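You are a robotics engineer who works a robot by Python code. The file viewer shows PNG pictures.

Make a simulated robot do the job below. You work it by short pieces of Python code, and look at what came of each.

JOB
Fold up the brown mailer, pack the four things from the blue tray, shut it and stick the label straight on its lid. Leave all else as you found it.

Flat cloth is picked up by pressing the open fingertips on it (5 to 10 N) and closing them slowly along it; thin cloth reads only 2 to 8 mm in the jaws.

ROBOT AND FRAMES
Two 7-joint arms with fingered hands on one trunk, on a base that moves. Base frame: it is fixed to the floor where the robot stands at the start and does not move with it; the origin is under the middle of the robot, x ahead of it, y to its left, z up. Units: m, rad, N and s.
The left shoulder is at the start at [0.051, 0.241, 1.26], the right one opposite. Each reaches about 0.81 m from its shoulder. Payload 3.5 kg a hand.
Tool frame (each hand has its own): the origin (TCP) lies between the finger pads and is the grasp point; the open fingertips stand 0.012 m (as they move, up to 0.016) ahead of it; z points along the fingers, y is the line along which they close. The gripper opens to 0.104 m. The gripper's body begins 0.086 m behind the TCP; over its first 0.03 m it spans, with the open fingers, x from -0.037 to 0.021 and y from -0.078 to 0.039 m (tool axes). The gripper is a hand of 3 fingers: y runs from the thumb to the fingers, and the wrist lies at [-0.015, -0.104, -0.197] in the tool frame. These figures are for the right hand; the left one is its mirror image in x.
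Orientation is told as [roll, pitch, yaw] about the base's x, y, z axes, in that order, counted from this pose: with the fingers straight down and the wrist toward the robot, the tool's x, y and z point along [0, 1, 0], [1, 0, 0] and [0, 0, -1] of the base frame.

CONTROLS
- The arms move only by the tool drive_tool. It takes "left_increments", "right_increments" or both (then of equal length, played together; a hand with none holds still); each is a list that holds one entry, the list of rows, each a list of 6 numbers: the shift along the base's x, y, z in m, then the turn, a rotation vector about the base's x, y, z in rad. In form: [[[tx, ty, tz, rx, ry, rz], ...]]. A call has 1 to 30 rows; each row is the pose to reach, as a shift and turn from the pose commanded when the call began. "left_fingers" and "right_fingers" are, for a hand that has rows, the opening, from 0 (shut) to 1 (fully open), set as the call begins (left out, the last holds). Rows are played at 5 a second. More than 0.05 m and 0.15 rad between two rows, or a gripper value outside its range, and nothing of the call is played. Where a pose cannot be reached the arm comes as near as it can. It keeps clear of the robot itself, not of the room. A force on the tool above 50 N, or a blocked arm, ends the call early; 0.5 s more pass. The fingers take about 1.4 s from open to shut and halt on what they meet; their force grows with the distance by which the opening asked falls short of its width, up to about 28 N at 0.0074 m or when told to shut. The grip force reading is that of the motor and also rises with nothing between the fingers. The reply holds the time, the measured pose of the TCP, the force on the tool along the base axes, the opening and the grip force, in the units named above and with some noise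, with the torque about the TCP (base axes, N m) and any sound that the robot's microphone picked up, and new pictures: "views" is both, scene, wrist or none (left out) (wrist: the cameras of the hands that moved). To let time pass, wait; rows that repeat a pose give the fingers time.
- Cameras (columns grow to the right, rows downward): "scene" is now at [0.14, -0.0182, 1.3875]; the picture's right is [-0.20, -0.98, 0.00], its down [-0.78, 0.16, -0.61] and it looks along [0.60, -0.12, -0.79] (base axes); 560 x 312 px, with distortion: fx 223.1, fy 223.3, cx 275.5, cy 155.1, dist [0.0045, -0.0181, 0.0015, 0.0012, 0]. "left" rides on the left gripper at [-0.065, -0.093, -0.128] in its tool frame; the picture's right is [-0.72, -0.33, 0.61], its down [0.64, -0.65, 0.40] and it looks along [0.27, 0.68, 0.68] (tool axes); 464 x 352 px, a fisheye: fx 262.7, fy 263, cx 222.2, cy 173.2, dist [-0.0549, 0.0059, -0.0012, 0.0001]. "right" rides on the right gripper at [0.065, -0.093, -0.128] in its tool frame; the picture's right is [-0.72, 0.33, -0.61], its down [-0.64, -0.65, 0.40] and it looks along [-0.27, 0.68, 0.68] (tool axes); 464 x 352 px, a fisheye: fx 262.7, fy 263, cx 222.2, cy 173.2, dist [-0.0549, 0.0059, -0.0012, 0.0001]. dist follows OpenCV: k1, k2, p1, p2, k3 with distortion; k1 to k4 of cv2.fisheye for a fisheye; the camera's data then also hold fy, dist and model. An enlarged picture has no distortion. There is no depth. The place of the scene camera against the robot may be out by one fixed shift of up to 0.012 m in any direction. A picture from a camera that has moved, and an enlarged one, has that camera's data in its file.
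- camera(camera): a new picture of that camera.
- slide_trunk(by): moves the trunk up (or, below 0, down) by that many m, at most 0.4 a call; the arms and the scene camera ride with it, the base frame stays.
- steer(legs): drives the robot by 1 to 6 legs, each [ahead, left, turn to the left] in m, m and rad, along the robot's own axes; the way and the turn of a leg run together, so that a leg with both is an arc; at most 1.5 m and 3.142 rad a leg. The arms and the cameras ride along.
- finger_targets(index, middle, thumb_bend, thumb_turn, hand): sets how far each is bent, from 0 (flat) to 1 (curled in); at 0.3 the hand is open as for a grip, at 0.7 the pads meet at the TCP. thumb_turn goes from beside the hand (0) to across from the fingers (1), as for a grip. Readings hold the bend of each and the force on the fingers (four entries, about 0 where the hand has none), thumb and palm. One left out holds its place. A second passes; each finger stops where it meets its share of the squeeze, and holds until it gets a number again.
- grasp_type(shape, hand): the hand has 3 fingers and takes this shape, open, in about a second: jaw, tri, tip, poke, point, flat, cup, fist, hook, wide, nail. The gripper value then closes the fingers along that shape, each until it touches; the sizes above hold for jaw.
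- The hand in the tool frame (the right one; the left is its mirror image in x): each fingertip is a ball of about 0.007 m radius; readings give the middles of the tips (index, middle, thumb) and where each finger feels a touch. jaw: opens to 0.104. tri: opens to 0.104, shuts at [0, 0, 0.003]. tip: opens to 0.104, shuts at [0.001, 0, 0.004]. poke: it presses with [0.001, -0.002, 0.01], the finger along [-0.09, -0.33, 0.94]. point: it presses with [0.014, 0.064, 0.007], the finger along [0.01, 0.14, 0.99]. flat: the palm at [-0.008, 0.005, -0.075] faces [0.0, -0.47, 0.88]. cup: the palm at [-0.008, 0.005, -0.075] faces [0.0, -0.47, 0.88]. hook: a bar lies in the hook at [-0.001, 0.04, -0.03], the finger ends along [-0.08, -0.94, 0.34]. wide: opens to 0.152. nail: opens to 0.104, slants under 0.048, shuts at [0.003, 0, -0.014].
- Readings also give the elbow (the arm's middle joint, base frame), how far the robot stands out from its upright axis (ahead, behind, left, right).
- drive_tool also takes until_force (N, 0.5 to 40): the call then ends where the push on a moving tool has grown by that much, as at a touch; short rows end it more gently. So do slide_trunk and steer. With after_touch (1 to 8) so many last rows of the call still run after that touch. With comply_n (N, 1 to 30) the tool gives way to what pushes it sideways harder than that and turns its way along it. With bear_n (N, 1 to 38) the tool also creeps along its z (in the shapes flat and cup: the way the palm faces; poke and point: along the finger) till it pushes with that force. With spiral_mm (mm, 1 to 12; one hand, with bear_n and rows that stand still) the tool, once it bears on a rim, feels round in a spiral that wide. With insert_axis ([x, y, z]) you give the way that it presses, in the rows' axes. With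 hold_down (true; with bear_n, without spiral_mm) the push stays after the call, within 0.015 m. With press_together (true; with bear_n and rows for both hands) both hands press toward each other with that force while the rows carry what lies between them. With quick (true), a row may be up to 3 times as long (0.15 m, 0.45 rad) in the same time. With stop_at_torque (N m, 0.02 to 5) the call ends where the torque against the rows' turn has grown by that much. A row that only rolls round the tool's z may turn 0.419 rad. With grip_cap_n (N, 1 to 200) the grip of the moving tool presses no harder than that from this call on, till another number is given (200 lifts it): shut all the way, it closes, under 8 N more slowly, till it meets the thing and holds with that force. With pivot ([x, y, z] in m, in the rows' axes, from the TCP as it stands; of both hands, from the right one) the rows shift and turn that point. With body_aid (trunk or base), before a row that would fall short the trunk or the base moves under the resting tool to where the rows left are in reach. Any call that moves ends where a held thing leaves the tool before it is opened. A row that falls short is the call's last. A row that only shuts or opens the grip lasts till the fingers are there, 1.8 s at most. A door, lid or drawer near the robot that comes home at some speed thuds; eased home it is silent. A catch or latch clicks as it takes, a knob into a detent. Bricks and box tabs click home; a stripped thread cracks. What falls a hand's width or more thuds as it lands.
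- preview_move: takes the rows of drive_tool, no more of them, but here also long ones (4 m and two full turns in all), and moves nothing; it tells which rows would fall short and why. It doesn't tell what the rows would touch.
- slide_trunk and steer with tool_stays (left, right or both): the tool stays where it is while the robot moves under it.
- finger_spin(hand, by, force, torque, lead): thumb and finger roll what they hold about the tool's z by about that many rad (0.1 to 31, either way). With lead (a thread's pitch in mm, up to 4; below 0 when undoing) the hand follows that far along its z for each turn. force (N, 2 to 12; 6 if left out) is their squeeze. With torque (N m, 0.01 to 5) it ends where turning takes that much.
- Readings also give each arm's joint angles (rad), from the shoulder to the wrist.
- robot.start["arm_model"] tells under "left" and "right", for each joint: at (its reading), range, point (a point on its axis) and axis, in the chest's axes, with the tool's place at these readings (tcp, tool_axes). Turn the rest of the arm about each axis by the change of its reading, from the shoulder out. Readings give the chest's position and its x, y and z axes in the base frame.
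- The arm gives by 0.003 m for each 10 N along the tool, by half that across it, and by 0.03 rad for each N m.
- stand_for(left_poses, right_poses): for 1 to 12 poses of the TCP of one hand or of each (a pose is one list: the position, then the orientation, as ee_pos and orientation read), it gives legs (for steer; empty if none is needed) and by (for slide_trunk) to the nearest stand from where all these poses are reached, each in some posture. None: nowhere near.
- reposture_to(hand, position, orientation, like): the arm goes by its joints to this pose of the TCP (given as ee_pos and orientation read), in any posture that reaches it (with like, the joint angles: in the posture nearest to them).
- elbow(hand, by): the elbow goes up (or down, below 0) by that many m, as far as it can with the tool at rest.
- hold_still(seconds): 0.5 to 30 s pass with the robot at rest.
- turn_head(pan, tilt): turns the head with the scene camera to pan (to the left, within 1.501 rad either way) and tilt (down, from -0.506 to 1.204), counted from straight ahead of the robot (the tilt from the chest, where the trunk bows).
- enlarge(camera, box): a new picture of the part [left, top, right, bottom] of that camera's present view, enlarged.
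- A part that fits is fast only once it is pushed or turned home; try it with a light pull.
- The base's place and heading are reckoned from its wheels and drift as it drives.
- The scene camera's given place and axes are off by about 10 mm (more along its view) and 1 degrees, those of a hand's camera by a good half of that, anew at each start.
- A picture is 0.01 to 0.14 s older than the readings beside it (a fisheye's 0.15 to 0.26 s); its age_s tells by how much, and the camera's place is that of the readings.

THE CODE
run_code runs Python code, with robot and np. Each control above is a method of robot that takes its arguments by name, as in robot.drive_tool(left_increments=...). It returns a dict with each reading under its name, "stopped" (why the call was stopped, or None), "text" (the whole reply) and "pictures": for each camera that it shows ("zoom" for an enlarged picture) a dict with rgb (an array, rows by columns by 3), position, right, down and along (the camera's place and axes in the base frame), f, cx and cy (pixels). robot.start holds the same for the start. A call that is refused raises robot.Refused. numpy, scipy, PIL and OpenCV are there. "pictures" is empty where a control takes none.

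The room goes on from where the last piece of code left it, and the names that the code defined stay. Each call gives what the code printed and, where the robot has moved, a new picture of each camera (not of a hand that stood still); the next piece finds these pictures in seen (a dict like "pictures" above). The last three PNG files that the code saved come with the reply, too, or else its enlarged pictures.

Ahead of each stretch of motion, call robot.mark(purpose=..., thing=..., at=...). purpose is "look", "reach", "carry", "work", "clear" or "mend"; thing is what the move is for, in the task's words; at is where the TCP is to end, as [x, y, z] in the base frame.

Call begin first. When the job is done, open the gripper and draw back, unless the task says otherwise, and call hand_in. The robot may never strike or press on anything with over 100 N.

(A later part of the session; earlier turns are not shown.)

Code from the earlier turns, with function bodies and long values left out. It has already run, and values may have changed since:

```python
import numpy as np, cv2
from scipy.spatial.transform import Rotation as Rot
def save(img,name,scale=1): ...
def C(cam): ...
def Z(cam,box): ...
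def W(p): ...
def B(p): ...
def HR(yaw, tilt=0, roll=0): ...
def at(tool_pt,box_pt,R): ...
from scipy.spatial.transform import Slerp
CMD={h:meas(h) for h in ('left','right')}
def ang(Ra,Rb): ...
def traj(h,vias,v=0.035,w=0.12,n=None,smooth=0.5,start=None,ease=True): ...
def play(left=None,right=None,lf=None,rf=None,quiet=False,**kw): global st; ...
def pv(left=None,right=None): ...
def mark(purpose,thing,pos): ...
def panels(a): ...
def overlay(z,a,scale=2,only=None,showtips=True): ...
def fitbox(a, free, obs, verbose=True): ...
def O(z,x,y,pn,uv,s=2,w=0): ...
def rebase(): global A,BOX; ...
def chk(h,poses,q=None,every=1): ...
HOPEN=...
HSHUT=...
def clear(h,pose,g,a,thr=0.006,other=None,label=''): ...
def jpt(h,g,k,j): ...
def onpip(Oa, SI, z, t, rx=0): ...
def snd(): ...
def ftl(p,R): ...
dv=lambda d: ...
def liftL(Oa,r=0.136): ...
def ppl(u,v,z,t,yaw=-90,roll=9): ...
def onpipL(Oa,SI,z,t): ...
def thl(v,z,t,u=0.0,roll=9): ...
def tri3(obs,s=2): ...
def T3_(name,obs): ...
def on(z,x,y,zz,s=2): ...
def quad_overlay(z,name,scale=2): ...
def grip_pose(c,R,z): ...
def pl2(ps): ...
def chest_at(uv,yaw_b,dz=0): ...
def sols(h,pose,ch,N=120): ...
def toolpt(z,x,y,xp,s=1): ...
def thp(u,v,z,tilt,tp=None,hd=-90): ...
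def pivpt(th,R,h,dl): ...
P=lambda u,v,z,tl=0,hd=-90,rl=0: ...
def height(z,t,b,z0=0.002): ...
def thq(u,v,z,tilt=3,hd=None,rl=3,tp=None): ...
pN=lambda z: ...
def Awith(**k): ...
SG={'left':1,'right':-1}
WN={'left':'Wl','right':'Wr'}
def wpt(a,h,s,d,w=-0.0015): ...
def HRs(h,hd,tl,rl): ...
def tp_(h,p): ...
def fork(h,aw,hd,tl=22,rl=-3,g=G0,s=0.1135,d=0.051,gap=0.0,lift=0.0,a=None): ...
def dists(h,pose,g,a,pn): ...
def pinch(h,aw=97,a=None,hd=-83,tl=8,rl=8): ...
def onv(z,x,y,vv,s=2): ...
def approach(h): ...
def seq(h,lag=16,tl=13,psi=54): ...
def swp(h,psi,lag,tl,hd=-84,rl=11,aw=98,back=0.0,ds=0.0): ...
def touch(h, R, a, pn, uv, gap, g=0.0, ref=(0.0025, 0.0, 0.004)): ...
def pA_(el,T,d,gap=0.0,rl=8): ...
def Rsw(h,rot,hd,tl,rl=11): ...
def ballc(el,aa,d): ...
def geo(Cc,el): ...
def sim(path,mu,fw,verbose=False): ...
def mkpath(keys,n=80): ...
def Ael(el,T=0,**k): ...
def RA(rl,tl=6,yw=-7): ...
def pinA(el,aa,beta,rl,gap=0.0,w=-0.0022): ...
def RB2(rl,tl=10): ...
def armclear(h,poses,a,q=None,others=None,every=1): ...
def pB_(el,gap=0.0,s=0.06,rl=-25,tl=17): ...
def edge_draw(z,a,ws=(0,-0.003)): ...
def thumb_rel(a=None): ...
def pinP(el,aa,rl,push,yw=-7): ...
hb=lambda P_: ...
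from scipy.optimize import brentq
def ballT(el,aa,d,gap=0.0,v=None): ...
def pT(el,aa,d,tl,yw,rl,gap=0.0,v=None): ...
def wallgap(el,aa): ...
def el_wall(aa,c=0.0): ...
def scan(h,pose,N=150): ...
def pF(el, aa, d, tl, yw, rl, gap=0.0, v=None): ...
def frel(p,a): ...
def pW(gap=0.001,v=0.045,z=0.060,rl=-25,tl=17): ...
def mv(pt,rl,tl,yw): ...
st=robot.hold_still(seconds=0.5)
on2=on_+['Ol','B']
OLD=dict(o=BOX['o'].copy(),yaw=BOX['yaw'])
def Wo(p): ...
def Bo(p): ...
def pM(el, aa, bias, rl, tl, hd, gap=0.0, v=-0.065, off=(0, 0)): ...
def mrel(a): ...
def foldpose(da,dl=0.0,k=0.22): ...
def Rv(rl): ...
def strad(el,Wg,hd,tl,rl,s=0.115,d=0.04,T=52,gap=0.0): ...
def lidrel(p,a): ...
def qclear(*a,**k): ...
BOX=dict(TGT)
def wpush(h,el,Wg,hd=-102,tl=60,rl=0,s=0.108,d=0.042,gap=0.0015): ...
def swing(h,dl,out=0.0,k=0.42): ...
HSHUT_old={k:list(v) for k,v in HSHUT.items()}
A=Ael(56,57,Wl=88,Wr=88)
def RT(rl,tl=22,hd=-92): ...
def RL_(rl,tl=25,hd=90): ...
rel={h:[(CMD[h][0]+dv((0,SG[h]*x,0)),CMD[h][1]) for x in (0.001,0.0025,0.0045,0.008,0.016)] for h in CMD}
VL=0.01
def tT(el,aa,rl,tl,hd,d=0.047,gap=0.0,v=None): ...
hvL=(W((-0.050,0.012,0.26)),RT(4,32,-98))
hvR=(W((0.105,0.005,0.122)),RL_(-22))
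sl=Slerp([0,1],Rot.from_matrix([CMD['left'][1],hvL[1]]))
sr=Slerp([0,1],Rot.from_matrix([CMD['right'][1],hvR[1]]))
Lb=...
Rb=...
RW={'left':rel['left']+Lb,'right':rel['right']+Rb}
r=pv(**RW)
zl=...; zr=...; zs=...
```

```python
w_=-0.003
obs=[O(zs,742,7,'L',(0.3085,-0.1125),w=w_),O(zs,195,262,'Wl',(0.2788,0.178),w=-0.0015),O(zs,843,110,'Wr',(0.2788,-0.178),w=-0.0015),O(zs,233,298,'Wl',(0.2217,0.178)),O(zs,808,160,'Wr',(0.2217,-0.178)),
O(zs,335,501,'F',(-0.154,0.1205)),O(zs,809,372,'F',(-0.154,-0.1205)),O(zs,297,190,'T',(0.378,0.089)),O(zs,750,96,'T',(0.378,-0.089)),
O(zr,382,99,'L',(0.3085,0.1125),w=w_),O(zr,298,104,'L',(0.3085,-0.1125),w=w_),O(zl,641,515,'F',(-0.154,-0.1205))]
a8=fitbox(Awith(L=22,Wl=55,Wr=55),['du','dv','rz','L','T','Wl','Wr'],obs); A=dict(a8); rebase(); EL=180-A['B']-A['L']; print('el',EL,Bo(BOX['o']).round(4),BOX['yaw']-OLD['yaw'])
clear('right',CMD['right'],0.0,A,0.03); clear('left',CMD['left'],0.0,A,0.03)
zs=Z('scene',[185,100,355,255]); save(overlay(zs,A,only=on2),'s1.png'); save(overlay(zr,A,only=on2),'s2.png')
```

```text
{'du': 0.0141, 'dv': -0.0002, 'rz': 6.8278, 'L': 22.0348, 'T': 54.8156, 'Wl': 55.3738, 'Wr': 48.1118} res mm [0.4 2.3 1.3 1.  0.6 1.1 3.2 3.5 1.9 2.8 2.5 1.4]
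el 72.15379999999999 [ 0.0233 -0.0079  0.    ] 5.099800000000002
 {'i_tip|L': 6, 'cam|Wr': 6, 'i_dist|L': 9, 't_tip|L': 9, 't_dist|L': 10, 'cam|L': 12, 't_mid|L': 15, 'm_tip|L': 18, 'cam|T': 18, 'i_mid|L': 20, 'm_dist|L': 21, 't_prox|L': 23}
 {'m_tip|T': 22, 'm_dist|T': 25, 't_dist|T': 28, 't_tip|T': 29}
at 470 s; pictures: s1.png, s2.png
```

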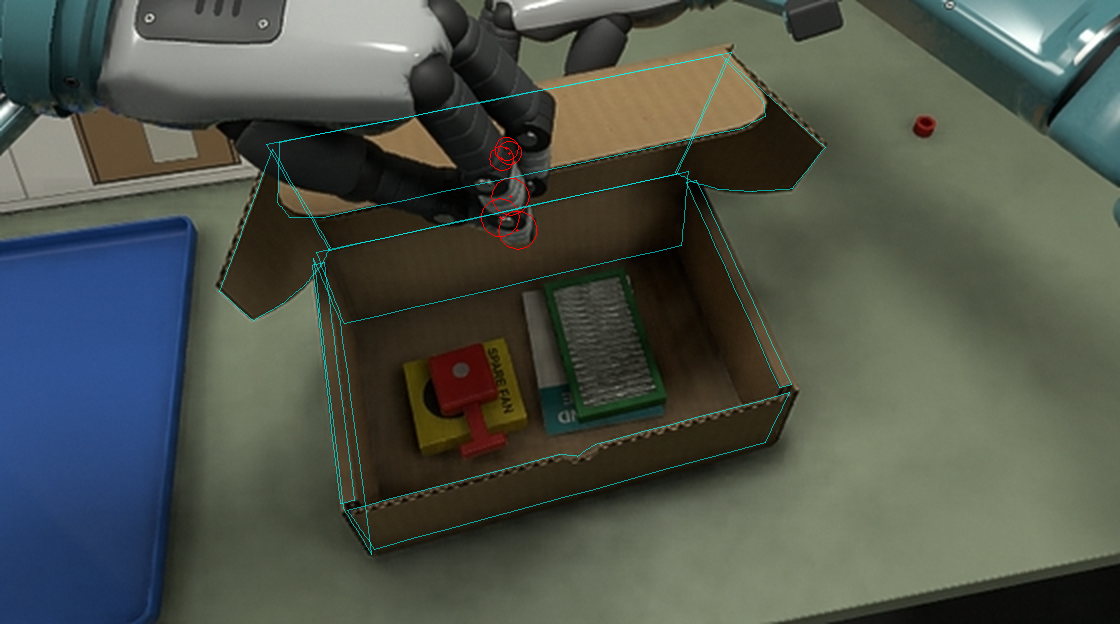

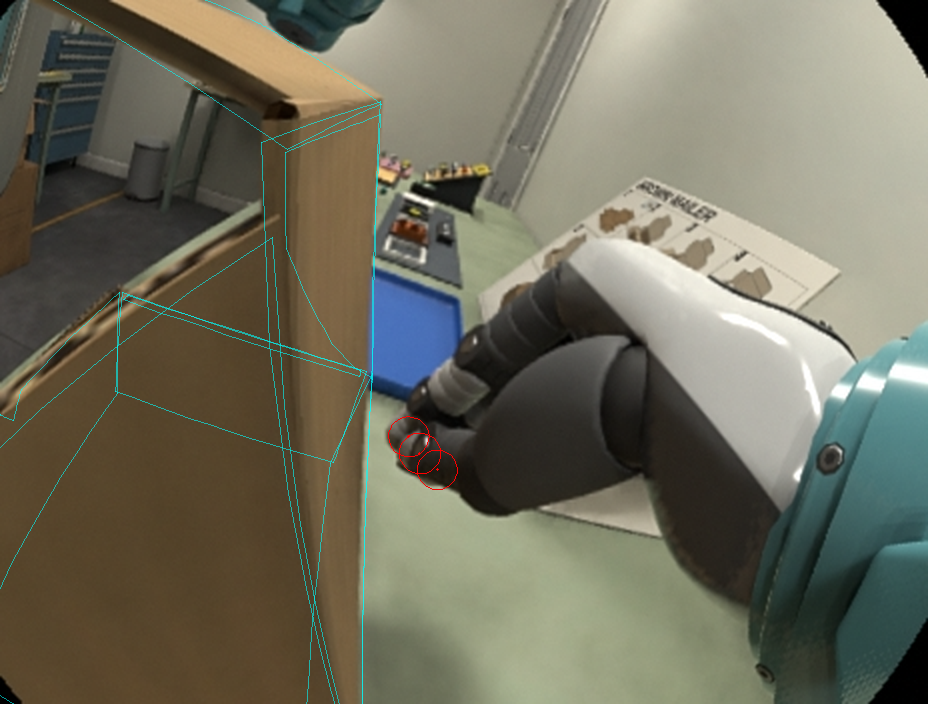

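```python
HSHUT_new={k:list(v) for k,v in HSHUT.items()}
def useshut(new):
    for k in HSHUT: HSHUT[k][:]=(HSHUT_new if new else HSHUT_old)[k]
useshut(False); GS=0.45
def tipsg(h,g):
    out=[np.array((1-g)*np.array(HSHUT_old[k][3])+g*np.array(HOPEN[k][3])) for k in 'imt']
    return [o*[SG[h],1,1] for o in out]
print(tipsg('left',GS))
def side(h,el,Wg,d,s=0.102,gap=0.0,tl=60,dl=12,out=0.0):
    a=Ael(el,A['T'],Wl=Wg,Wr=Wg); R=Rv(-el+dl)@HRs(h,-90,tl,0)
    c=wpt(a,h,s,d,-0.003-0.007-gap)+np.array([0,SG[h]*out,0])
    return (at(tipsg(h,GS)[2],c,R),R),a
def onlid(h,p,a,tp=None):
    T=panels(a)['L'][0]; return np.array([((B(p[0]+p[1]@x)-T[:3,3])@T[:3,:3])-[0.155,0,-0.003] for x in (tp if tp is not None else tipsg(h,GS))]).round(4)
DW=brentq(lambda d:onlid('left',*side('left',70,94,d))[:2,2].max()+0.0075,0.02,0.06); print('DW',DW)
for h in ('left','right'):
    ps=[]
    for el,Wg,d,gap in ((EL,A[WN[h]],0.046,0.012),(EL,70,0.046,0),(EL,94,DW,0),(50,94,DW,0),(34,94,DW,0)):
        p,a=side(h,el,Wg,d,gap=gap); ps.append(p); clear(h,p,GS,a,0.012,label=f'{h} {el:.0f} {Wg:.0f} {B(p[0]).round(3)}')
    print(onlid(h,p,a).tolist()); chk(h,ps,q=np.array([0.8,0.7,-0.7,1.4,-0.7,1.4,2.2]))
```

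```text
[array([-0.0058,  0.0296,  0.0031]), array([0.0109, 0.0303, 0.004 ]), array([ 0.    , -0.0308,  0.0028])]
DW 0.04005012531328321
left 72 55 [0.053 0.143 0.178] {'t_tip|Wl': 12}
left 72 70 [0.039 0.123 0.173] {'t_tip|Wl': 0, 'i_tip|L': 1, 'i_dist|L': 3, 'm_tip|L': 4, 't_dist|Wl': 4, 'i_tip|Wl': 4, 'i_dist|Wl': 5, 'm_dist|L': 8, 'm_tip|Wl': 8, 'm_dist|Wl': 11}
left 72 94 [0.039 0.105 0.173] {'t_tip|Wl': 0, 'i_tip|L': 1, 'i_dist|L': 2, 'm_tip|L': 4, 't_dist|Wl': 4, 'm_dist|L': 8, 'i_mid|L': 11}
left 50 94 [0.005 0.105 0.149] {'t_tip|Wl': 0, 'i_tip|L': 1, 'i_dist|L': 2, 'm_tip|L': 4, 't_dist|Wl': 4, 'm_dist|L': 8, 'i_mid|L': 11}
left 34 94 [-0.012  0.105  0.124] {'t_tip|Wl': 0, 'i_tip|L': 1, 'i_dist|L': 2, 'm_tip|L': 4, 't_dist|Wl': 4, 'm_dist|L': 8, 'i_mid|L': 11}
[[0.1185, 0.0879, -0.0075], [0.1022, 0.0868, -0.0111], [0.102, 0.1184, 0.0423]]
0 0.0000 [ 0.65  0.69 -0.71  1.48 -0.63  0.94  2.52] elb [-0.18  0.49  0.2 ] wr [0.067 0.366 0.168] cam [0.006 0.3   0.226]
1 0.0000 [ 0.62  0.67 -0.73  1.54 -0.65  0.87  2.52] elb [-0.19  0.48  0.19] wr [0.054 0.346 0.164] cam [-0.007  0.281  0.221]
2 0.0000 [ 0.63  0.64 -0.75  1.54 -0.67  0.84  2.53] elb [-0.18  0.48  0.19] wr [0.054 0.328 0.164] cam [-0.008  0.263  0.221]
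3 0.0000 [ 0.48  0.62 -0.65  1.63 -0.73  0.88  2.14] elb [-0.21  0.48  0.17] wr [0.022 0.328 0.146] cam [-0.056  0.263  0.176]
4 0.0000 [ 0.38  0.59 -0.59  1.64 -0.78  0.94  1.83] elb [-0.24  0.47  0.16] wr [0.005 0.328 0.126] cam [-0.079  0.263  0.133]
right 72 48 [ 0.058 -0.146  0.179] {'t_tip|Wr': 12}
right 72 70 [ 0.039 -0.123  0.173] {'t_tip|Wr': 0, 'i_tip|L': 1, 'i_dist|L': 3, 'm_tip|L': 4, 't_dist|Wr': 4, 'i_tip|Wr': 4, 'i_dist|Wr': 5, 'm_dist|L': 8, 'm_tip|Wr': 8, 'm_dist|Wr': 11}
right 72 94 [ 0.039 -0.105  0.173] {'t_tip|Wr': 0, 'i_tip|L': 1, 'i_dist|L': 2, 'm_tip|L': 4, 't_dist|Wr': 4, 'm_dist|L': 8, 'i_mid|L': 11}
right 50 94 [ 0.005 -0.105  0.149] {'t_tip|Wr': 0, 'i_tip|L': 1, 'i_dist|L': 2, 'm_tip|L': 4, 't_dist|Wr': 4, 'm_dist|L': 8, 'i_mid|L': 11}
right 34 94 [-0.012 -0.105  0.124] {'t_tip|Wr': 0, 'i_tip|L': 1, 'i_dist|L': 2, 'm_tip|L': 4, 't_dist|Wr': 4, 'm_dist|L': 8, 'i_mid|L': 11}
[[0.1185, -0.0879, -0.0075], [0.1022, -0.0868, -0.0111], [0.102, -0.1184, 0.0423]]
0 0.0000 [ 0.87  0.66 -0.72  0.94 -0.57  1.49  2.45] elb [-0.2  -0.34  0.23] wr [ 0.073 -0.369  0.17 ] cam [ 0.011 -0.303  0.227]
1 0.0001 [ 0.78  0.7  -0.71  1.12 -0.56  1.38  2.46] elb [-0.22 -0.35  0.22] wr [ 0.054 -0.346  0.164] cam [-0.007 -0.281  0.221]
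2 0.0000 [ 0.77  0.69 -0.72  1.17 -0.57  1.33  2.47] elb [-0.22 -0.35  0.22] wr [ 0.054 -0.328  0.164] cam [-0.008 -0.263  0.221]
3 0.0000 [ 0.62  0.71 -0.62  1.28 -0.59  1.35  2.07] elb [-0.25 -0.35  0.2 ] wr [ 0.022 -0.328  0.146] cam [-0.056 -0.263  0.176]
4 0.0000 [ 0.53  0.7  -0.56  1.3  -0.62  1.4   1.77] elb [-0.27 -0.35  0.19] wr [ 0.005 -0.328  0.126] cam [-0.079 -0.263  0.133]
at 470 s; pictures: none, as the robot has not moved
```

```python
hv={h:side(h,EL,A[WN[h]],0.046,gap=0.010)[0] for h in CMD}
sl={h:Slerp([0,1],Rot.from_matrix([CMD[h][1],hv[h][1]])) for h in CMD}
pr=B(CMD['right'][0])
Rb=traj('right',[(W(pr+[0.035,-0.01,0.005]),sl['right'](0.08).as_matrix()),(W((0.125,-0.10,0.15)),sl['right'](0.5).as_matrix()),(W((0.09,-0.168,0.182)),sl['right'](0.92).as_matrix()),hv['right']],v=[0.025,0.035,0.03,0.018],n=12)
Lb=traj('left',[(W((-0.035,0.12,0.28)),sl['left'](0.3).as_matrix()),(W((0.03,0.205,0.235)),sl['left'](0.75).as_matrix()),(W((0.062,0.172,0.185)),sl['left'](0.97).as_matrix()),hv['left']],v=[0.04,0.04,0.03,0.018],n=12)
ok=True
for i in range(12):
    c1=qclear('left',Lb[i],GS,A,0.016,other=('right',Rb[i],GS)); c2=qclear('right',Rb[i],GS,A,0.016)
    if c1 or c2: print(i,c1,c2)
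    if i>0 and min(list(c1.values())+list(c2.values())+[99])<6: ok=False
print(max(ang(a[1],b[1]) for X,h in ((Lb,'left'),(Rb,'right')) for a,b in zip([CMD[h]]+X,X)),max(np.linalg.norm(a[0]-b[0]) for X,h in ((Lb,'left'),(Rb,'right')) for a,b in zip([CMD[h]]+X,X)))
armclear('right',Rb,A,every=4); armclear('left',Lb,A,every=4)
r=pv(left=Lb,right=Rb)
if ok and 'every row' in r['text']:
    mark('mend','wings of the mailer lid',hv['right'][0]); play(left=Lb,right=Rb,lf=GS,rf=GS); snd(); a=A
    print(st['left_fingertips'],st['right_fingertips'])
    zs=Z('scene',[175,100,365,255]); save(overlay(zs,a,only=on2),'s1.png')
    zr=C('right'); save(overlay(zr,a,only=on2+['Or']),'s2.png')
    zl=C('left'); save(overlay(zl,a,only=on2+['Or']),'s3.png')
```

```text
0 {'t_dist|T': 15, 't_tip|T': 16} {'t_dist|L': 11, 't_tip|L': 8, 'cam|Wr': 14}
1 {'t_dist|T': 14, 't_tip|T': 12} {}
11 {'t_dist|Wl': 14, 't_tip|Wl': 10} {'t_dist|Wr': 14, 't_tip|Wr': 10}
0.1340303898901007 0.036587964853395064
0 e0.0000 [ 1.11  0.37 -0.9   0.96 -1.13  1.34  2.12] fore [ 0.144 -0.195  0.24 ] [-0.119 -0.285  0.24 ] axis dist 0.103
4 e0.0027 [ 1.29  0.24 -0.8   0.2  -0.98  1.7   1.96] fore [ 0.163 -0.296  0.212] [-0.102 -0.25   0.286] axis dist 0.136
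8 e0.0044 [ 1.26  0.35 -0.65  0.03 -0.88  1.91  2.18] fore [ 0.114 -0.385  0.178] [-0.121 -0.279  0.282] axis dist 0.177
11 e0.0280 [ 1.21  0.32 -0.65  0.03 -0.83  1.96  2.2 ] fore [ 0.107 -0.372  0.151] [-0.125 -0.272  0.269] axis dist 0.164
0 e0.0000 [ 1.22  0.69 -1.1   2.05 -1.17  0.8   2.44] fore [0.001 0.224 0.371] [-0.069  0.482  0.292] axis dist 0.178
4 e0.0000 [ 0.94  0.95 -0.87  1.86 -0.66  0.94  2.3 ] fore [0.047 0.361 0.316] [-0.144  0.559  0.273] axis dist 0.257
8 e0.0000 [ 0.8   0.86 -0.88  1.5  -0.43  1.    2.35] fore [0.077 0.407 0.207] [-0.162  0.548  0.234] axis dist 0.270
11 e0.0001 [ 0.75  0.76 -0.92  1.48 -0.42  0.87  2.38] fore [0.066 0.364 0.168] [-0.159  0.523  0.208] axis dist 0.223
PREVIEW 12 rows: right hand would fall short: row 5, 6, 7 (row 5: the arm is stretched; short by 0.009 m and 0.035 rad; another posture of the arm reaches the last pose; with body_aid the robot looks for a place from which the rows are in reach)
left fingertips at the last pose, as now bent (base frame): [[0.661, 0.267, 0.985], [0.666, 0.272, 0.971], [0.659, 0.272, 0.978]]
right fingertips at the last pose, as now bent (base frame): [[0.764, 0.012, 0.988], [0.77, 0.011, 0.973], [0.767, 0.008, 0.982]]
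at 470 s; pictures: scene
```

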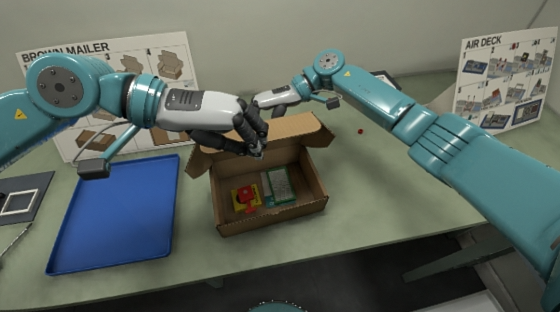

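```python
Rb=traj('right',[(W(pr+[0.018,-0.012,0.008]),sl['right'](0.08).as_matrix()),(W((0.096,-0.09,0.165)),sl['right'](0.5).as_matrix()),(W((0.076,-0.16,0.183)),sl['right'](0.9).as_matrix()),hv['right']],v=[0.018,0.03,0.026,0.014],n=12)
Lb=traj('left',[(W((-0.04,0.12,0.285)),sl['left'](0.3).as_matrix()),(W((0.03,0.205,0.235)),sl['left'](0.75).as_matrix()),(W((0.062,0.172,0.185)),sl['left'](0.97).as_matrix()),hv['left']],v=[0.04,0.04,0.03,0.018],n=12)
ok=True
for i in range(12):
    c1=qclear('left',Lb[i],GS,A,0.016,other=('right',Rb[i],GS)); c2=qclear('right',Rb[i],GS,A,0.016)
    if c1 or c2: print(i,c1,c2)
    if i>0 and min(list(c1.values())+list(c2.values())+[99])<7: ok=False
armclear('right',Rb,A,every=2)
r=pv(left=Lb,right=Rb)
if ok and 'every row' in r['text']:
    mark('mend','wings of the mailer lid',hv['right'][0]); play(left=Lb,right=Rb,lf=GS,rf=GS); snd(); a=A
    print(st['left_fingertips'],st['right_fingertips'])
    zs=Z('scene',[175,100,365,255]); save(overlay(zs,a,only=on2),'s1.png')
    zr=C('right'); save(overlay(zr,a,only=on2+['Or']),'s2.png')
    zl=C('left'); save(overlay(zl,a,only=on2+['Or']),'s3.png')
```

```text
0 {} {'t_mid|L': 15, 't_dist|L': 6, 't_tip|L': 4, 'cam|Wr': 13}
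1 {'t_tip|T': 16} {'t_dist|L': 15, 't_tip|L': 13}
2 {} {'t_tip|L': 14}
3 {} {'t_dist|L': 14, 't_tip|L': 12}
4 {} {'t_dist|L': 12, 't_tip|L': 10}
5 {} {'t_dist|L': 10, 't_tip|L': 7, 't_dist|Wr': 10, 't_tip|Wr': 7}
6 {} {'t_tip|L': 15, 't_tip|Wr': 13}
10 {} {'t_tip|Wr': 16}
11 {'t_dist|Wl': 14, 't_tip|Wl': 10} {'t_dist|Wr': 14, 't_tip|Wr': 10}
0 e0.0000 [ 1.1   0.39 -0.9   1.   -1.13  1.33  2.14] fore [ 0.139 -0.196  0.241] [-0.123 -0.29   0.238] axis dist 0.103
2 e0.0000 [ 1.12  0.39 -0.85  0.85 -1.05  1.43  2.14] fore [ 0.15  -0.233  0.235] [-0.122 -0.291  0.244] axis dist 0.122
4 e0.0000 [ 1.09  0.45 -0.79  0.81 -0.93  1.51  2.21] fore [ 0.141 -0.285  0.224] [-0.136 -0.309  0.242] axis dist 0.150
6 e0.0000 [ 1.05  0.51 -0.73  0.77 -0.83  1.58  2.29] fore [ 0.124 -0.333  0.208] [-0.153 -0.327  0.237] axis dist 0.178
8 e0.0000 [ 0.99  0.57 -0.67  0.75 -0.72  1.62  2.39] fore [ 0.101 -0.373  0.188] [-0.173 -0.342  0.23 ] axis dist 0.205
10 e0.0000 [ 0.87  0.63 -0.64  0.91 -0.66  1.53  2.47] fore [ 0.077 -0.371  0.174] [-0.198 -0.356  0.213] axis dist 0.209
11 e0.0000 [ 0.84  0.64 -0.63  0.95 -0.64  1.51  2.48] fore [ 0.071 -0.367  0.17 ] [-0.204 -0.358  0.208] axis dist 0.207
PREVIEW 12 rows: every row is in reach
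left fingertips at the last pose, as now bent (base frame): [[0.661, 0.267, 0.985], [0.666, 0.272, 0.971], [0.659, 0.272, 0.978]]
right fingertips at the last pose, as now bent (base frame): [[0.764, 0.012, 0.988], [0.77, 0.011, 0.973], [0.767, 0.008, 0.982]]
t 472.9 stopped: None
  left tcpB [0.0531 0.1402 0.178 ] err [ 0.0014 -0.0009  0.0008] 0.006 F [-0.1 -0.5 -0.1] w 0.0451 g 0.1 ff [0.0, 0.1, 0.1, 0.1, 0.0, 0.0]
     tipsB [[0.0715, 0.1213, 0.1957], [0.0801, 0.1212, 0.1813], [0.0283, 0.153, 0.1637]]
  right tcpB [ 0.0588 -0.1444  0.1782] err [ 0.0019 -0.0003 -0.0007] 0.004 F [ 1.3 -0.4 -0.6] w 0.0462 g 0.1 ff [0.1, 0.0, 0.1, 0.1, 0.0, 0.0]
     tipsB [[0.0766, -0.1258, 0.1955], [0.0855, -0.1269, 0.1807], [0.0344, -0.1566, 0.165]]
   | left joints allow a turn about the tool's z of: [1.222, -0.524]
   | right joints allow a turn about the tool's z of: [0.524, -0.349]
SOUND: []
[[-0.006, 0.0309, 0.004], [0.0107, 0.0311, 0.0039], [-0.0001, -0.0312, 0.0032]] [[0.0061, 0.0301, 0.0042], [-0.0112, 0.0299, 0.0031], [0.0007, -0.0301, 0.0032]]
at 473 s; pictures: scene, right, left, s1.png, s2.png, s3.png
```

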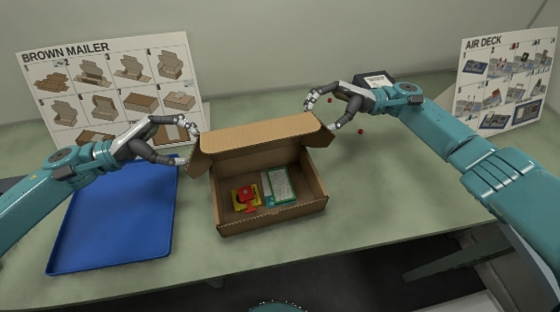

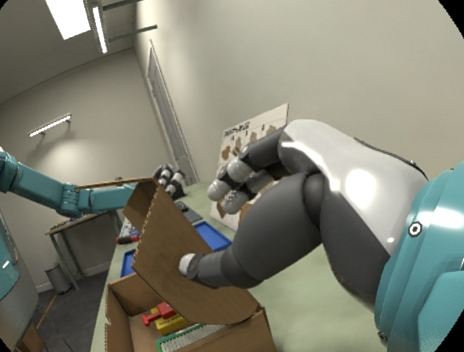

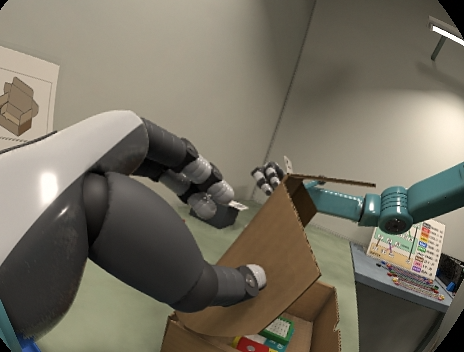

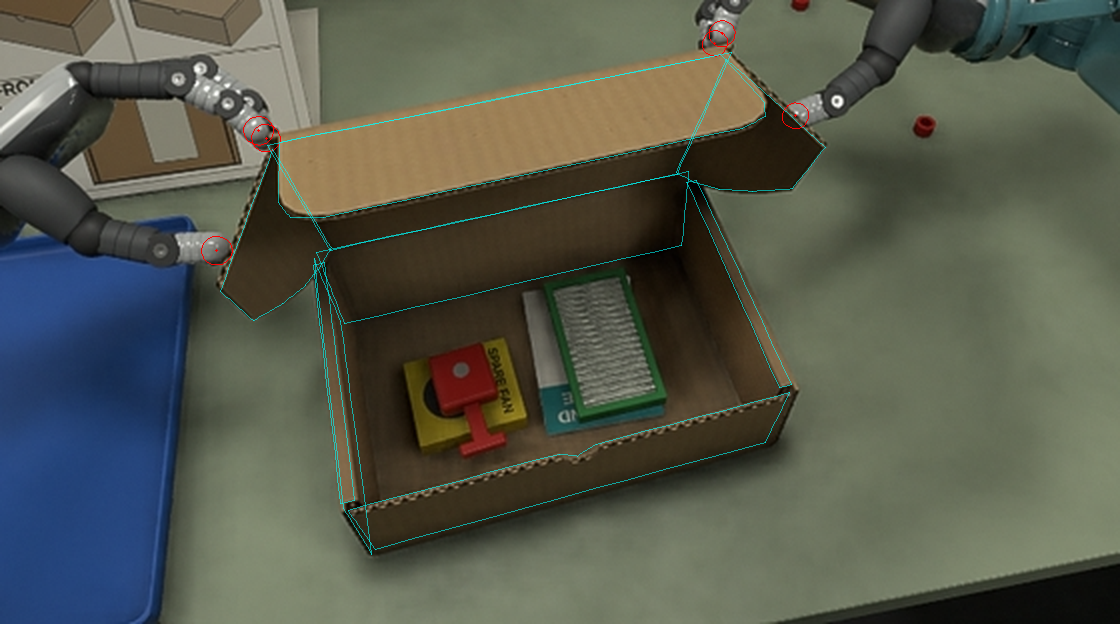

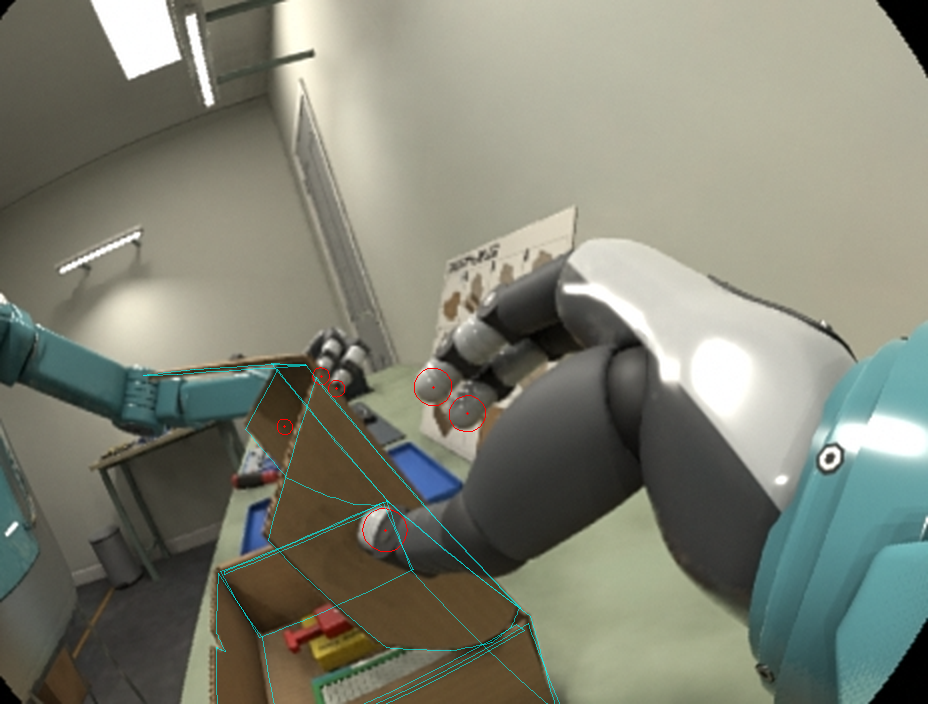

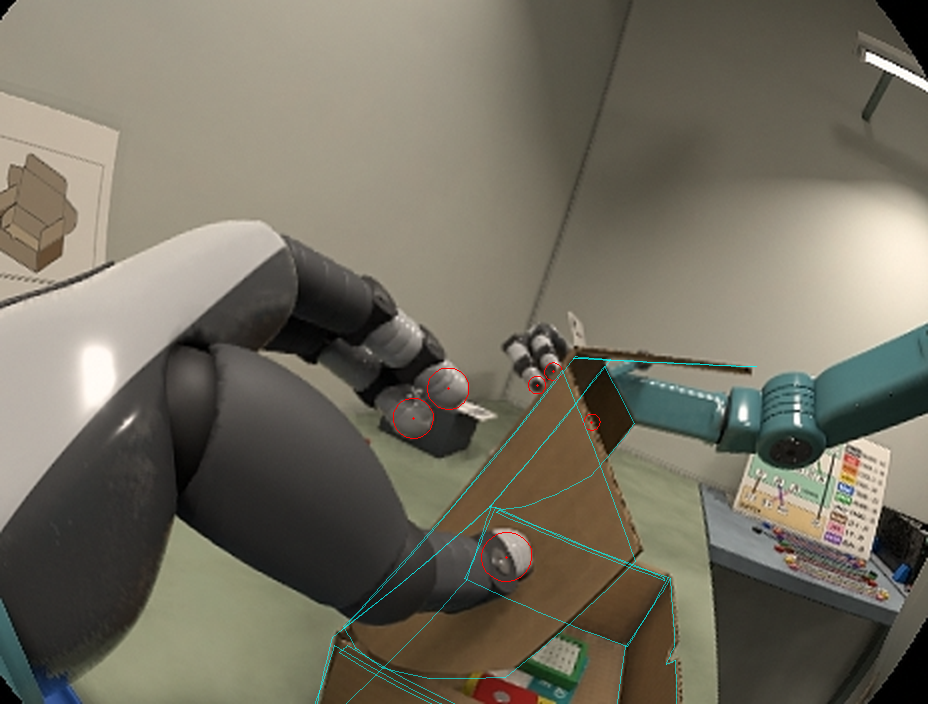

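```python
KW=[(None,0.045,0.004),(60,0.044,0),(69,0.042,0),(78,0.040,0),(87,0.038,0),(93,0.0368,0),(96,0.0365,0),(96,0.0365,0),(96,0.0365,0)]
RW={h:[side(h,EL,Wg or A[WN[h]],d,gap=g)[0] for Wg,d,g in KW] for h in CMD}
print([onlid('left',p,A)[0].tolist() for p in RW['left'][:7]])
r=pv(**RW)
if 'every row' in r['text']:
    mark('work','wings of the mailer lid',RW['right'][-1][0])
    play(**RW); snd(); a=Awith(Wl=95,Wr=95); print(st['left_fingertips'],st['right_fingertips'])
    zs=Z('scene',[175,100,365,255]); save(overlay(zs,a,only=on2),'s1.png')
    zr=C('right'); save(overlay(zr,a,only=on2+['Or']),'s2.png')
    zl=C('left'); save(overlay(zl,a,only=on2+['Or']),'s3.png')
```

```text
[[0.1185, 0.118, -0.0183], [0.1185, 0.1116, -0.0143], [0.1185, 0.1052, -0.012], [0.1185, 0.0988, -0.0108], [0.1185, 0.0927, -0.0106], [0.1185, 0.0888, -0.0109], [0.1185, 0.0869, -0.0109]]
PREVIEW 9 rows: every row is in reach
left fingertips at the last pose, as now bent (base frame): [[0.689, 0.224, 0.994], [0.697, 0.227, 0.979], [0.637, 0.238, 0.962]]
right fingertips at the last pose, as now bent (base frame): [[0.749, 0.062, 0.993], [0.757, 0.065, 0.978], [0.72, 0.018, 0.962]]
t 475.1 stopped: None
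  left tcpB [0.0421 0.1057 0.174 ] err [-0.0001  0.0014 -0.0001] 0.006 F [ 0.   0.6 -0.8] w 0.0466 g 0.1 ff [0.0, 0.0, 0.0, 0.0, 1.9, 0.0]
     tipsB [[0.0605, 0.0868, 0.1917], [0.069, 0.0867, 0.1773], [0.018, 0.1194, 0.1592]]
  right tcpB [ 0.0411 -0.1053  0.1748] err [-0.0011 -0.001   0.0007] 0.001 F [-1.  -2.4  0.2] w 0.0476 g 0.1 ff [0.0, 0.1, 0.0, 0.0, 2.1, 0.0]
     tipsB [[0.0588, -0.0866, 0.192], [0.0678, -0.0876, 0.1772], [0.0168, -0.1176, 0.1616]]
   | left_mean force: [-0.91, 2.16, 0.37]
   | left_touch: [-, -, [0.0002, -0.0293, 0.009]]
   | right_mean force: [0.27, -1.76, 0.39]
   | right_touch: [-, -, [0.0014, -0.028, 0.0086]]
   | left joints allow a turn about the tool's z of: [1.222, -1.222]
   | right joints allow a turn about the tool's z of: [0.524, -0.698]
SOUND: []
[[-0.006, 0.0309, 0.004], [0.0107, 0.0311, 0.0039], [0.0007, -0.0313, 0.0023]] [[0.0061, 0.0301, 0.0042], [-0.0112, 0.0299, 0.0031], [0.0007, -0.0301, 0.0032]]
at 475 s; pictures: scene, right, left, s1.png, s2.png, s3.png
```

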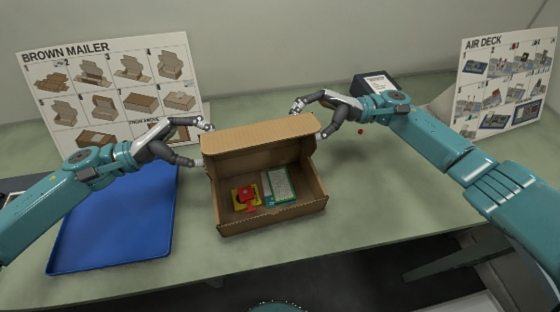

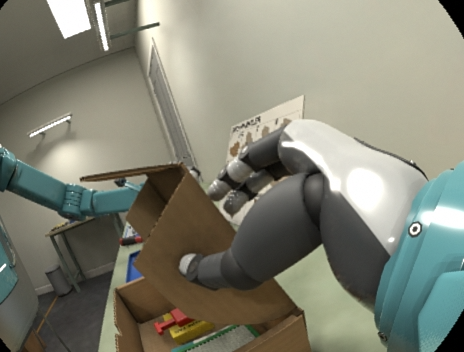

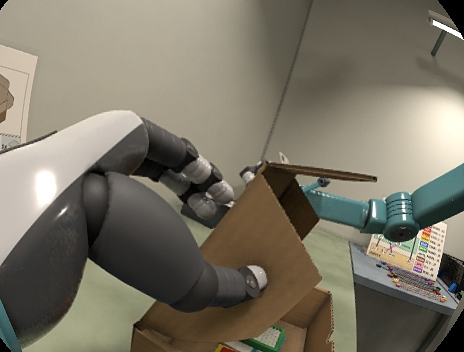

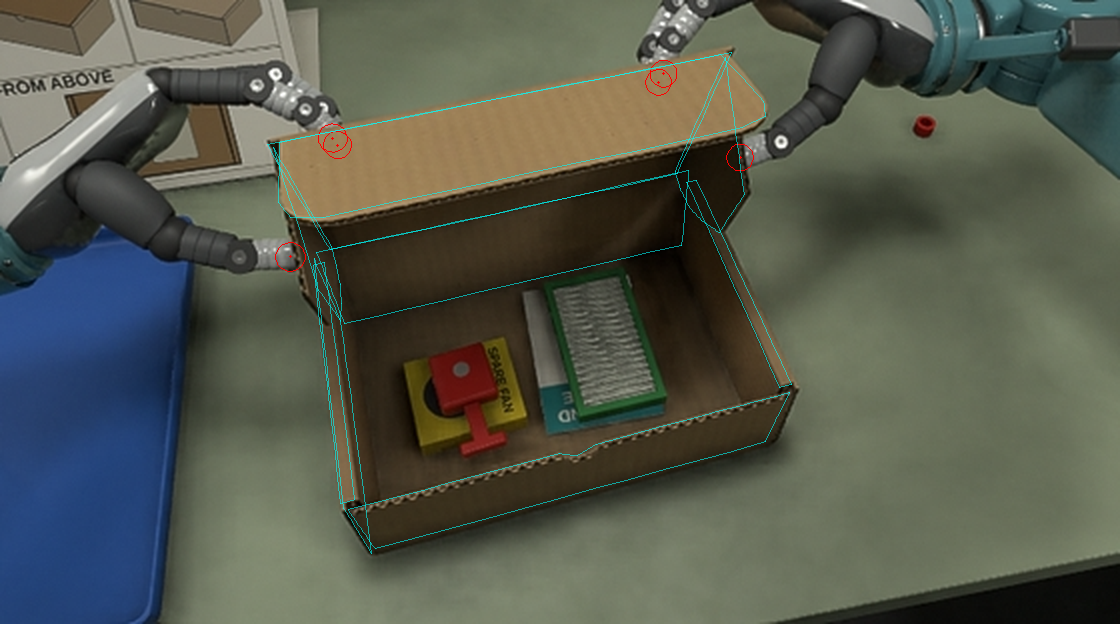

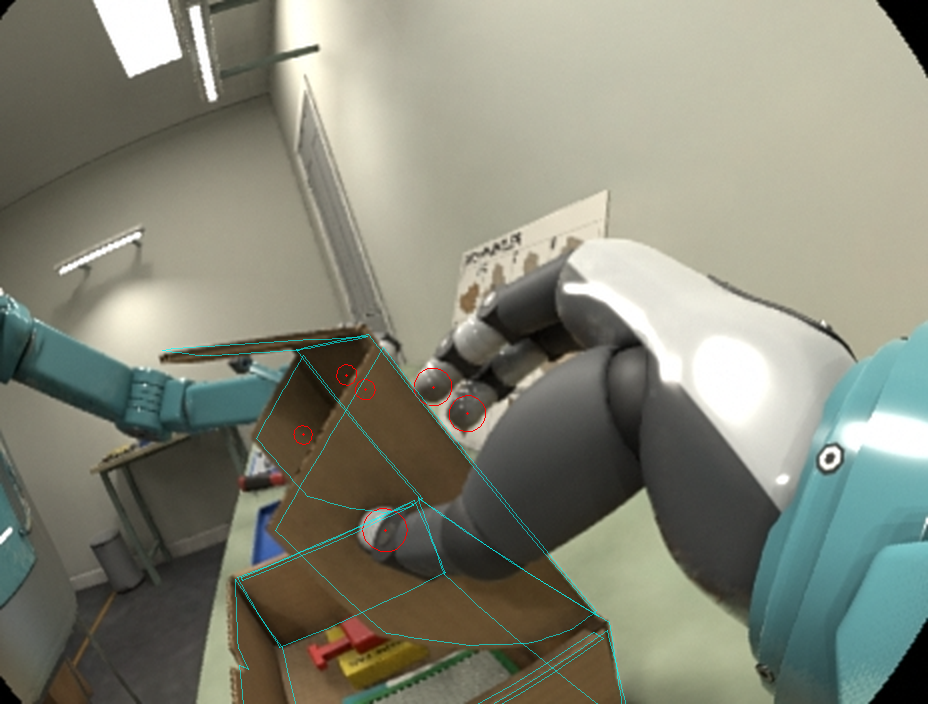

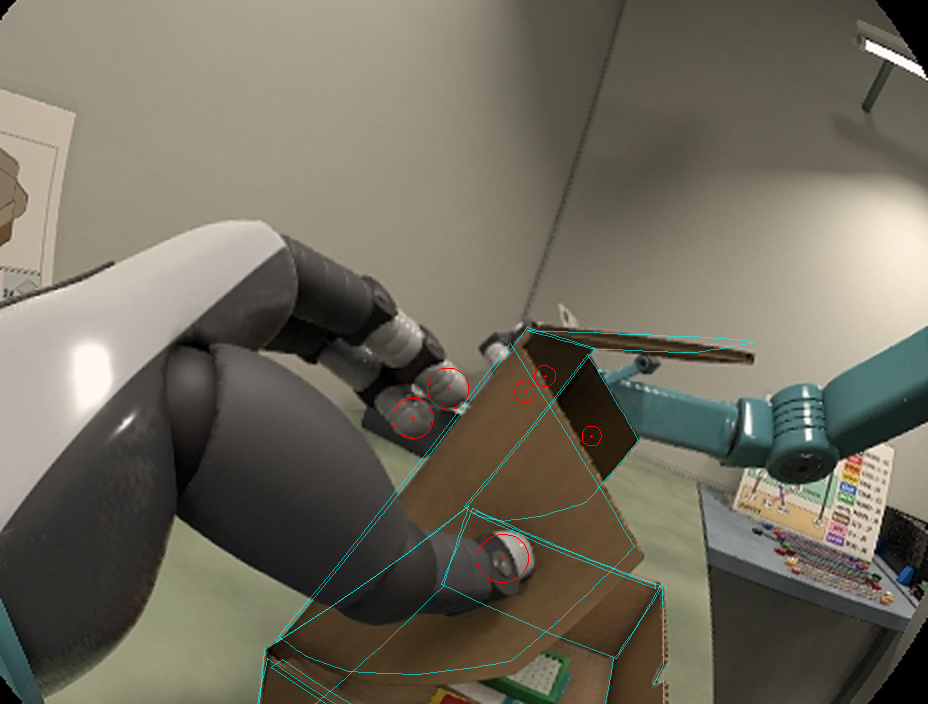

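```python
RW={h:[side(h,e,97,0.0365)[0] for e in (70,66,61,56,51,48)] for h in CMD}
mark('work','lid of the mailer',side('right',31,97,0.0365)[0][0])
play(**RW); snd(); a=Ael(49.5,A['T'],Wl=94,Wr=94); print(st['left_fingertips'],st['right_fingertips'])
zs=Z('scene',[175,100,365,255]); save(overlay(zs,a,only=on2),'s1.png')
zr=C('right'); save(overlay(zr,a,only=on2+['Or']),'s2.png')
zl=C('left'); save(overlay(zl,a,only=on2+['Or']),'s3.png')
```

```text
t 476.9 stopped: None
  left tcpB [0.005  0.1042 0.1483] err [-0.0001  0.0005  0.0003] 0.004 F [-0.3  1.5  0.9] w 0.0462 g 0.0 ff [0.0, 0.1, 0.0, 0.0, 1.5, 0.1]
     tipsB [[0.0148, 0.0852, 0.1718], [0.0284, 0.0853, 0.1621], [-0.0117, 0.1168, 0.1255]]
  right tcpB [ 0.0057 -0.1042  0.1484] err [ 0.0006 -0.0005  0.0004] 0.004 F [ 0.1 -0.6  0.5] w 0.0478 g 0.1 ff [0.0, 0.0, 0.0, 0.1, 1.7, 0.1]
     tipsB [[0.0149, -0.0854, 0.1713], [0.0291, -0.0865, 0.1614], [-0.0115, -0.1181, 0.1248]]
   | left_touch: [-, -, [-0.0008, -0.0266, 0.0089]]
   | right_touch: [-, -, [0.0003, -0.0277, 0.0077]]
   | left joints allow a turn about the tool's z of: [5.411, -1.745]
   | right joints allow a turn about the tool's z of: [0.873, -0.873]
SOUND: []
[[-0.006, 0.0309, 0.004], [0.0107, 0.0311, 0.0039], [0.0, -0.0308, 0.0032]] [[0.0061, 0.0301, 0.0042], [-0.0112, 0.0299, 0.0031], [-0.0001, -0.0322, 0.0026]]
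at 477 s; pictures: scene, right, left, s1.png, s2.png, s3.png
```

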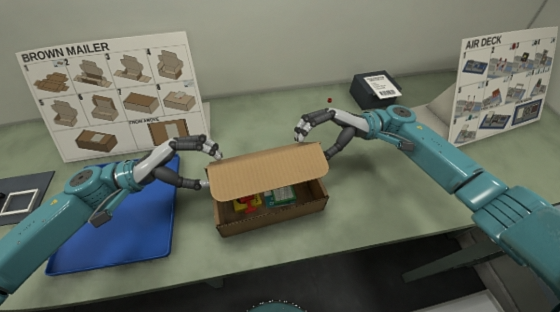

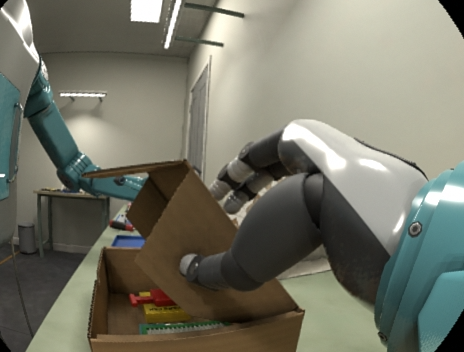

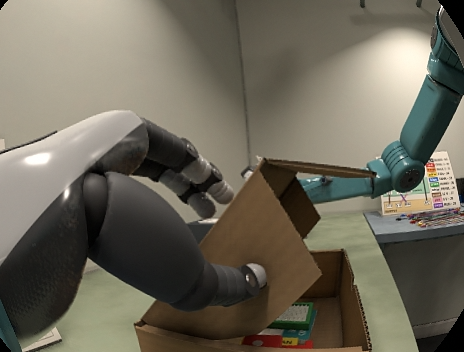

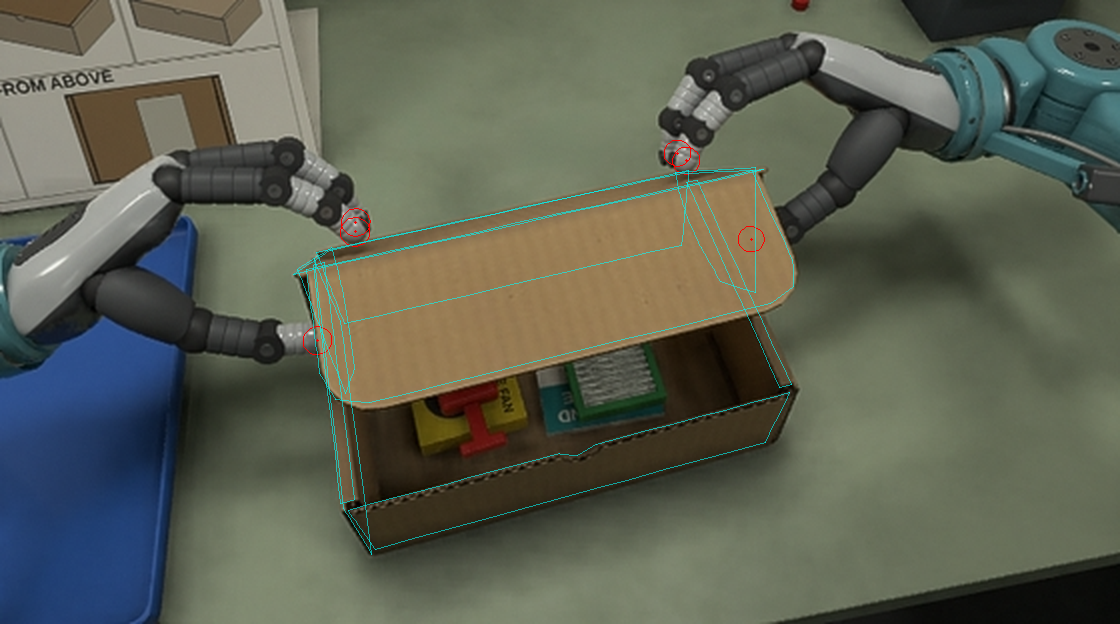

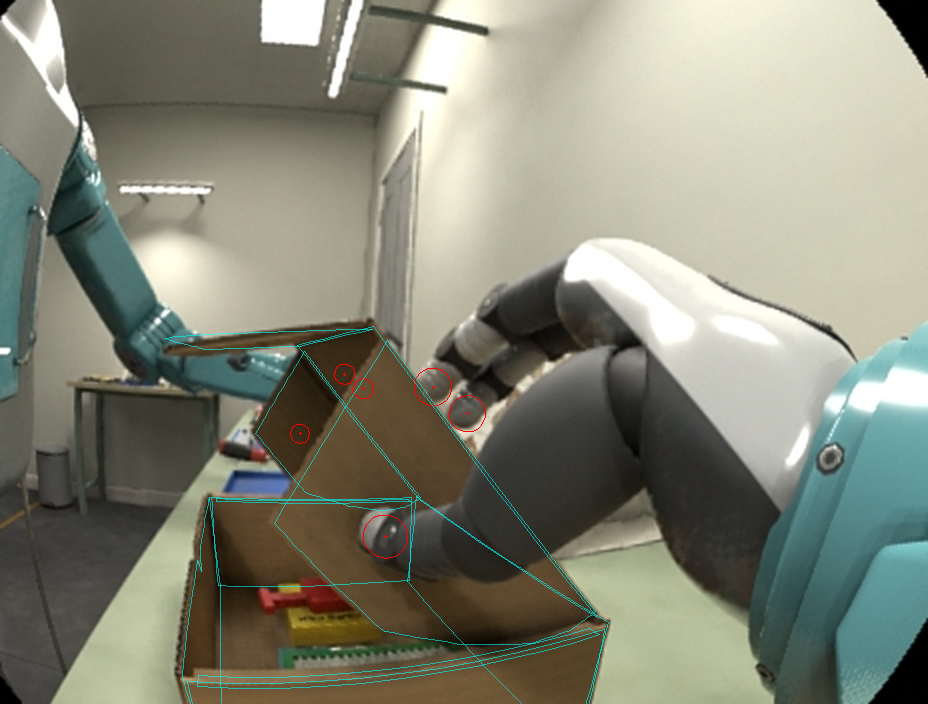

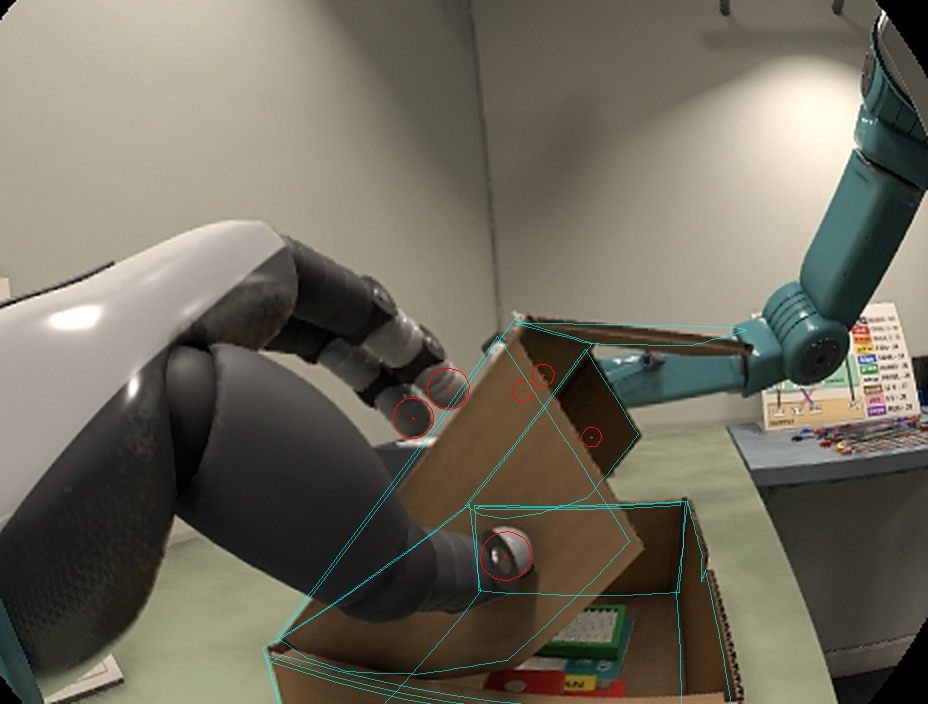

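```python
KS=[(45,0),(41,0),(37,0),(34,0),(33,0.002),(33,0.005),(33,0.008),(33,0.008),(33,0.008)]
RW={h:[side(h,e,97,0.0365,out=o)[0] for e,o in KS] for h in CMD}
for h in RW: clear(h,RW[h][-1],GS,Ael(34.5,57,Wl=89,Wr=89),0.012)
r=pv(**RW)
if 'every row' in r['text']:
    play(**RW); snd(); a=Ael(34.5,57,Wl=89,Wr=89); print(st['left_fingertips'],st['right_fingertips'])
    zs=Z('scene',[175,110,365,265]); save(overlay(zs,a,only=on2),'s1.png')
    zr=C('right'); save(overlay(zr,a,only=on2+['Or']),'s2.png')
    zl=C('left'); save(overlay(zl,a,only=on2+['Or']),'s3.png')
```

```text
{'i_tip|L': 1, 't_tip|Wl': 2, 'i_dist|L': 3, 'm_tip|L': 5, 't_dist|Wl': 7, 'm_dist|L': 8, 'i_dist|Wl': 10, 'i_mid|L': 11}
 {'i_tip|L': 1, 't_tip|Wr': 2, 'i_dist|L': 3, 'm_tip|L': 5, 't_dist|Wr': 7, 'm_dist|L': 8, 'i_dist|Wr': 10, 'i_mid|L': 11}
PREVIEW 9 rows: every row is in reach
left fingertips at the last pose, as now bent (base frame): [[0.622, 0.206, 0.952], [0.637, 0.211, 0.946], [0.598, 0.231, 0.901]]
right fingertips at the last pose, as now bent (base frame): [[0.687, 0.032, 0.951], [0.702, 0.037, 0.945], [0.686, -0.003, 0.899]]
t 479.3 stopped: None
  left tcpB [-0.0116  0.112   0.1245] err [-0.0003  0.0003 -0.0005] 0.006 F [ 0.5 -0.6  0.9] w 0.0474 g 0.1 ff [0.8, 0.0, 0.0, 0.0, 0.0, 0.1]
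     tipsB [[-0.0082, 0.093, 0.1497], [0.0075, 0.0931, 0.1439], [-0.0222, 0.1259, 0.0977]]
  right tcpB [-0.0108 -0.1108  0.125 ] err [0.0004 0.0009 0.    ] 0.005 F [0.3 0.2 1.5] w 0.0467 g 0.1 ff [1.4, 0.0, 0.1, 0.0, 0.4, 0.1]
     tipsB [[-0.0087, -0.0917, 0.1509], [0.0084, -0.0932, 0.1437], [-0.0213, -0.1233, 0.0986]]
   | left_mean force: [0.05, -0.47, 0.53]
   | left_touch: [[-0.0077, 0.0262, 0.0067], -, -]
   | right_mean force: [0.63, 0.46, 1.34]
   | right_touch: [[0.007, 0.0261, 0.0068], -, [-0.0002, -0.0276, 0.0099]]
   | left joints allow a turn about the tool's z of: [6.283, -4.363]
   | right joints allow a turn about the tool's z of: [1.047, -4.712]
SOUND: []
[[-0.006, 0.0309, 0.004], [0.0107, 0.0311, 0.0039], [-0.0002, -0.0319, 0.0024]] [[0.0074, 0.0311, 0.0042], [-0.0112, 0.0299, 0.0031], [0.0002, -0.0308, 0.0033]]
at 479 s; pictures: scene, right, left, s1.png, s2.png, s3.png
```

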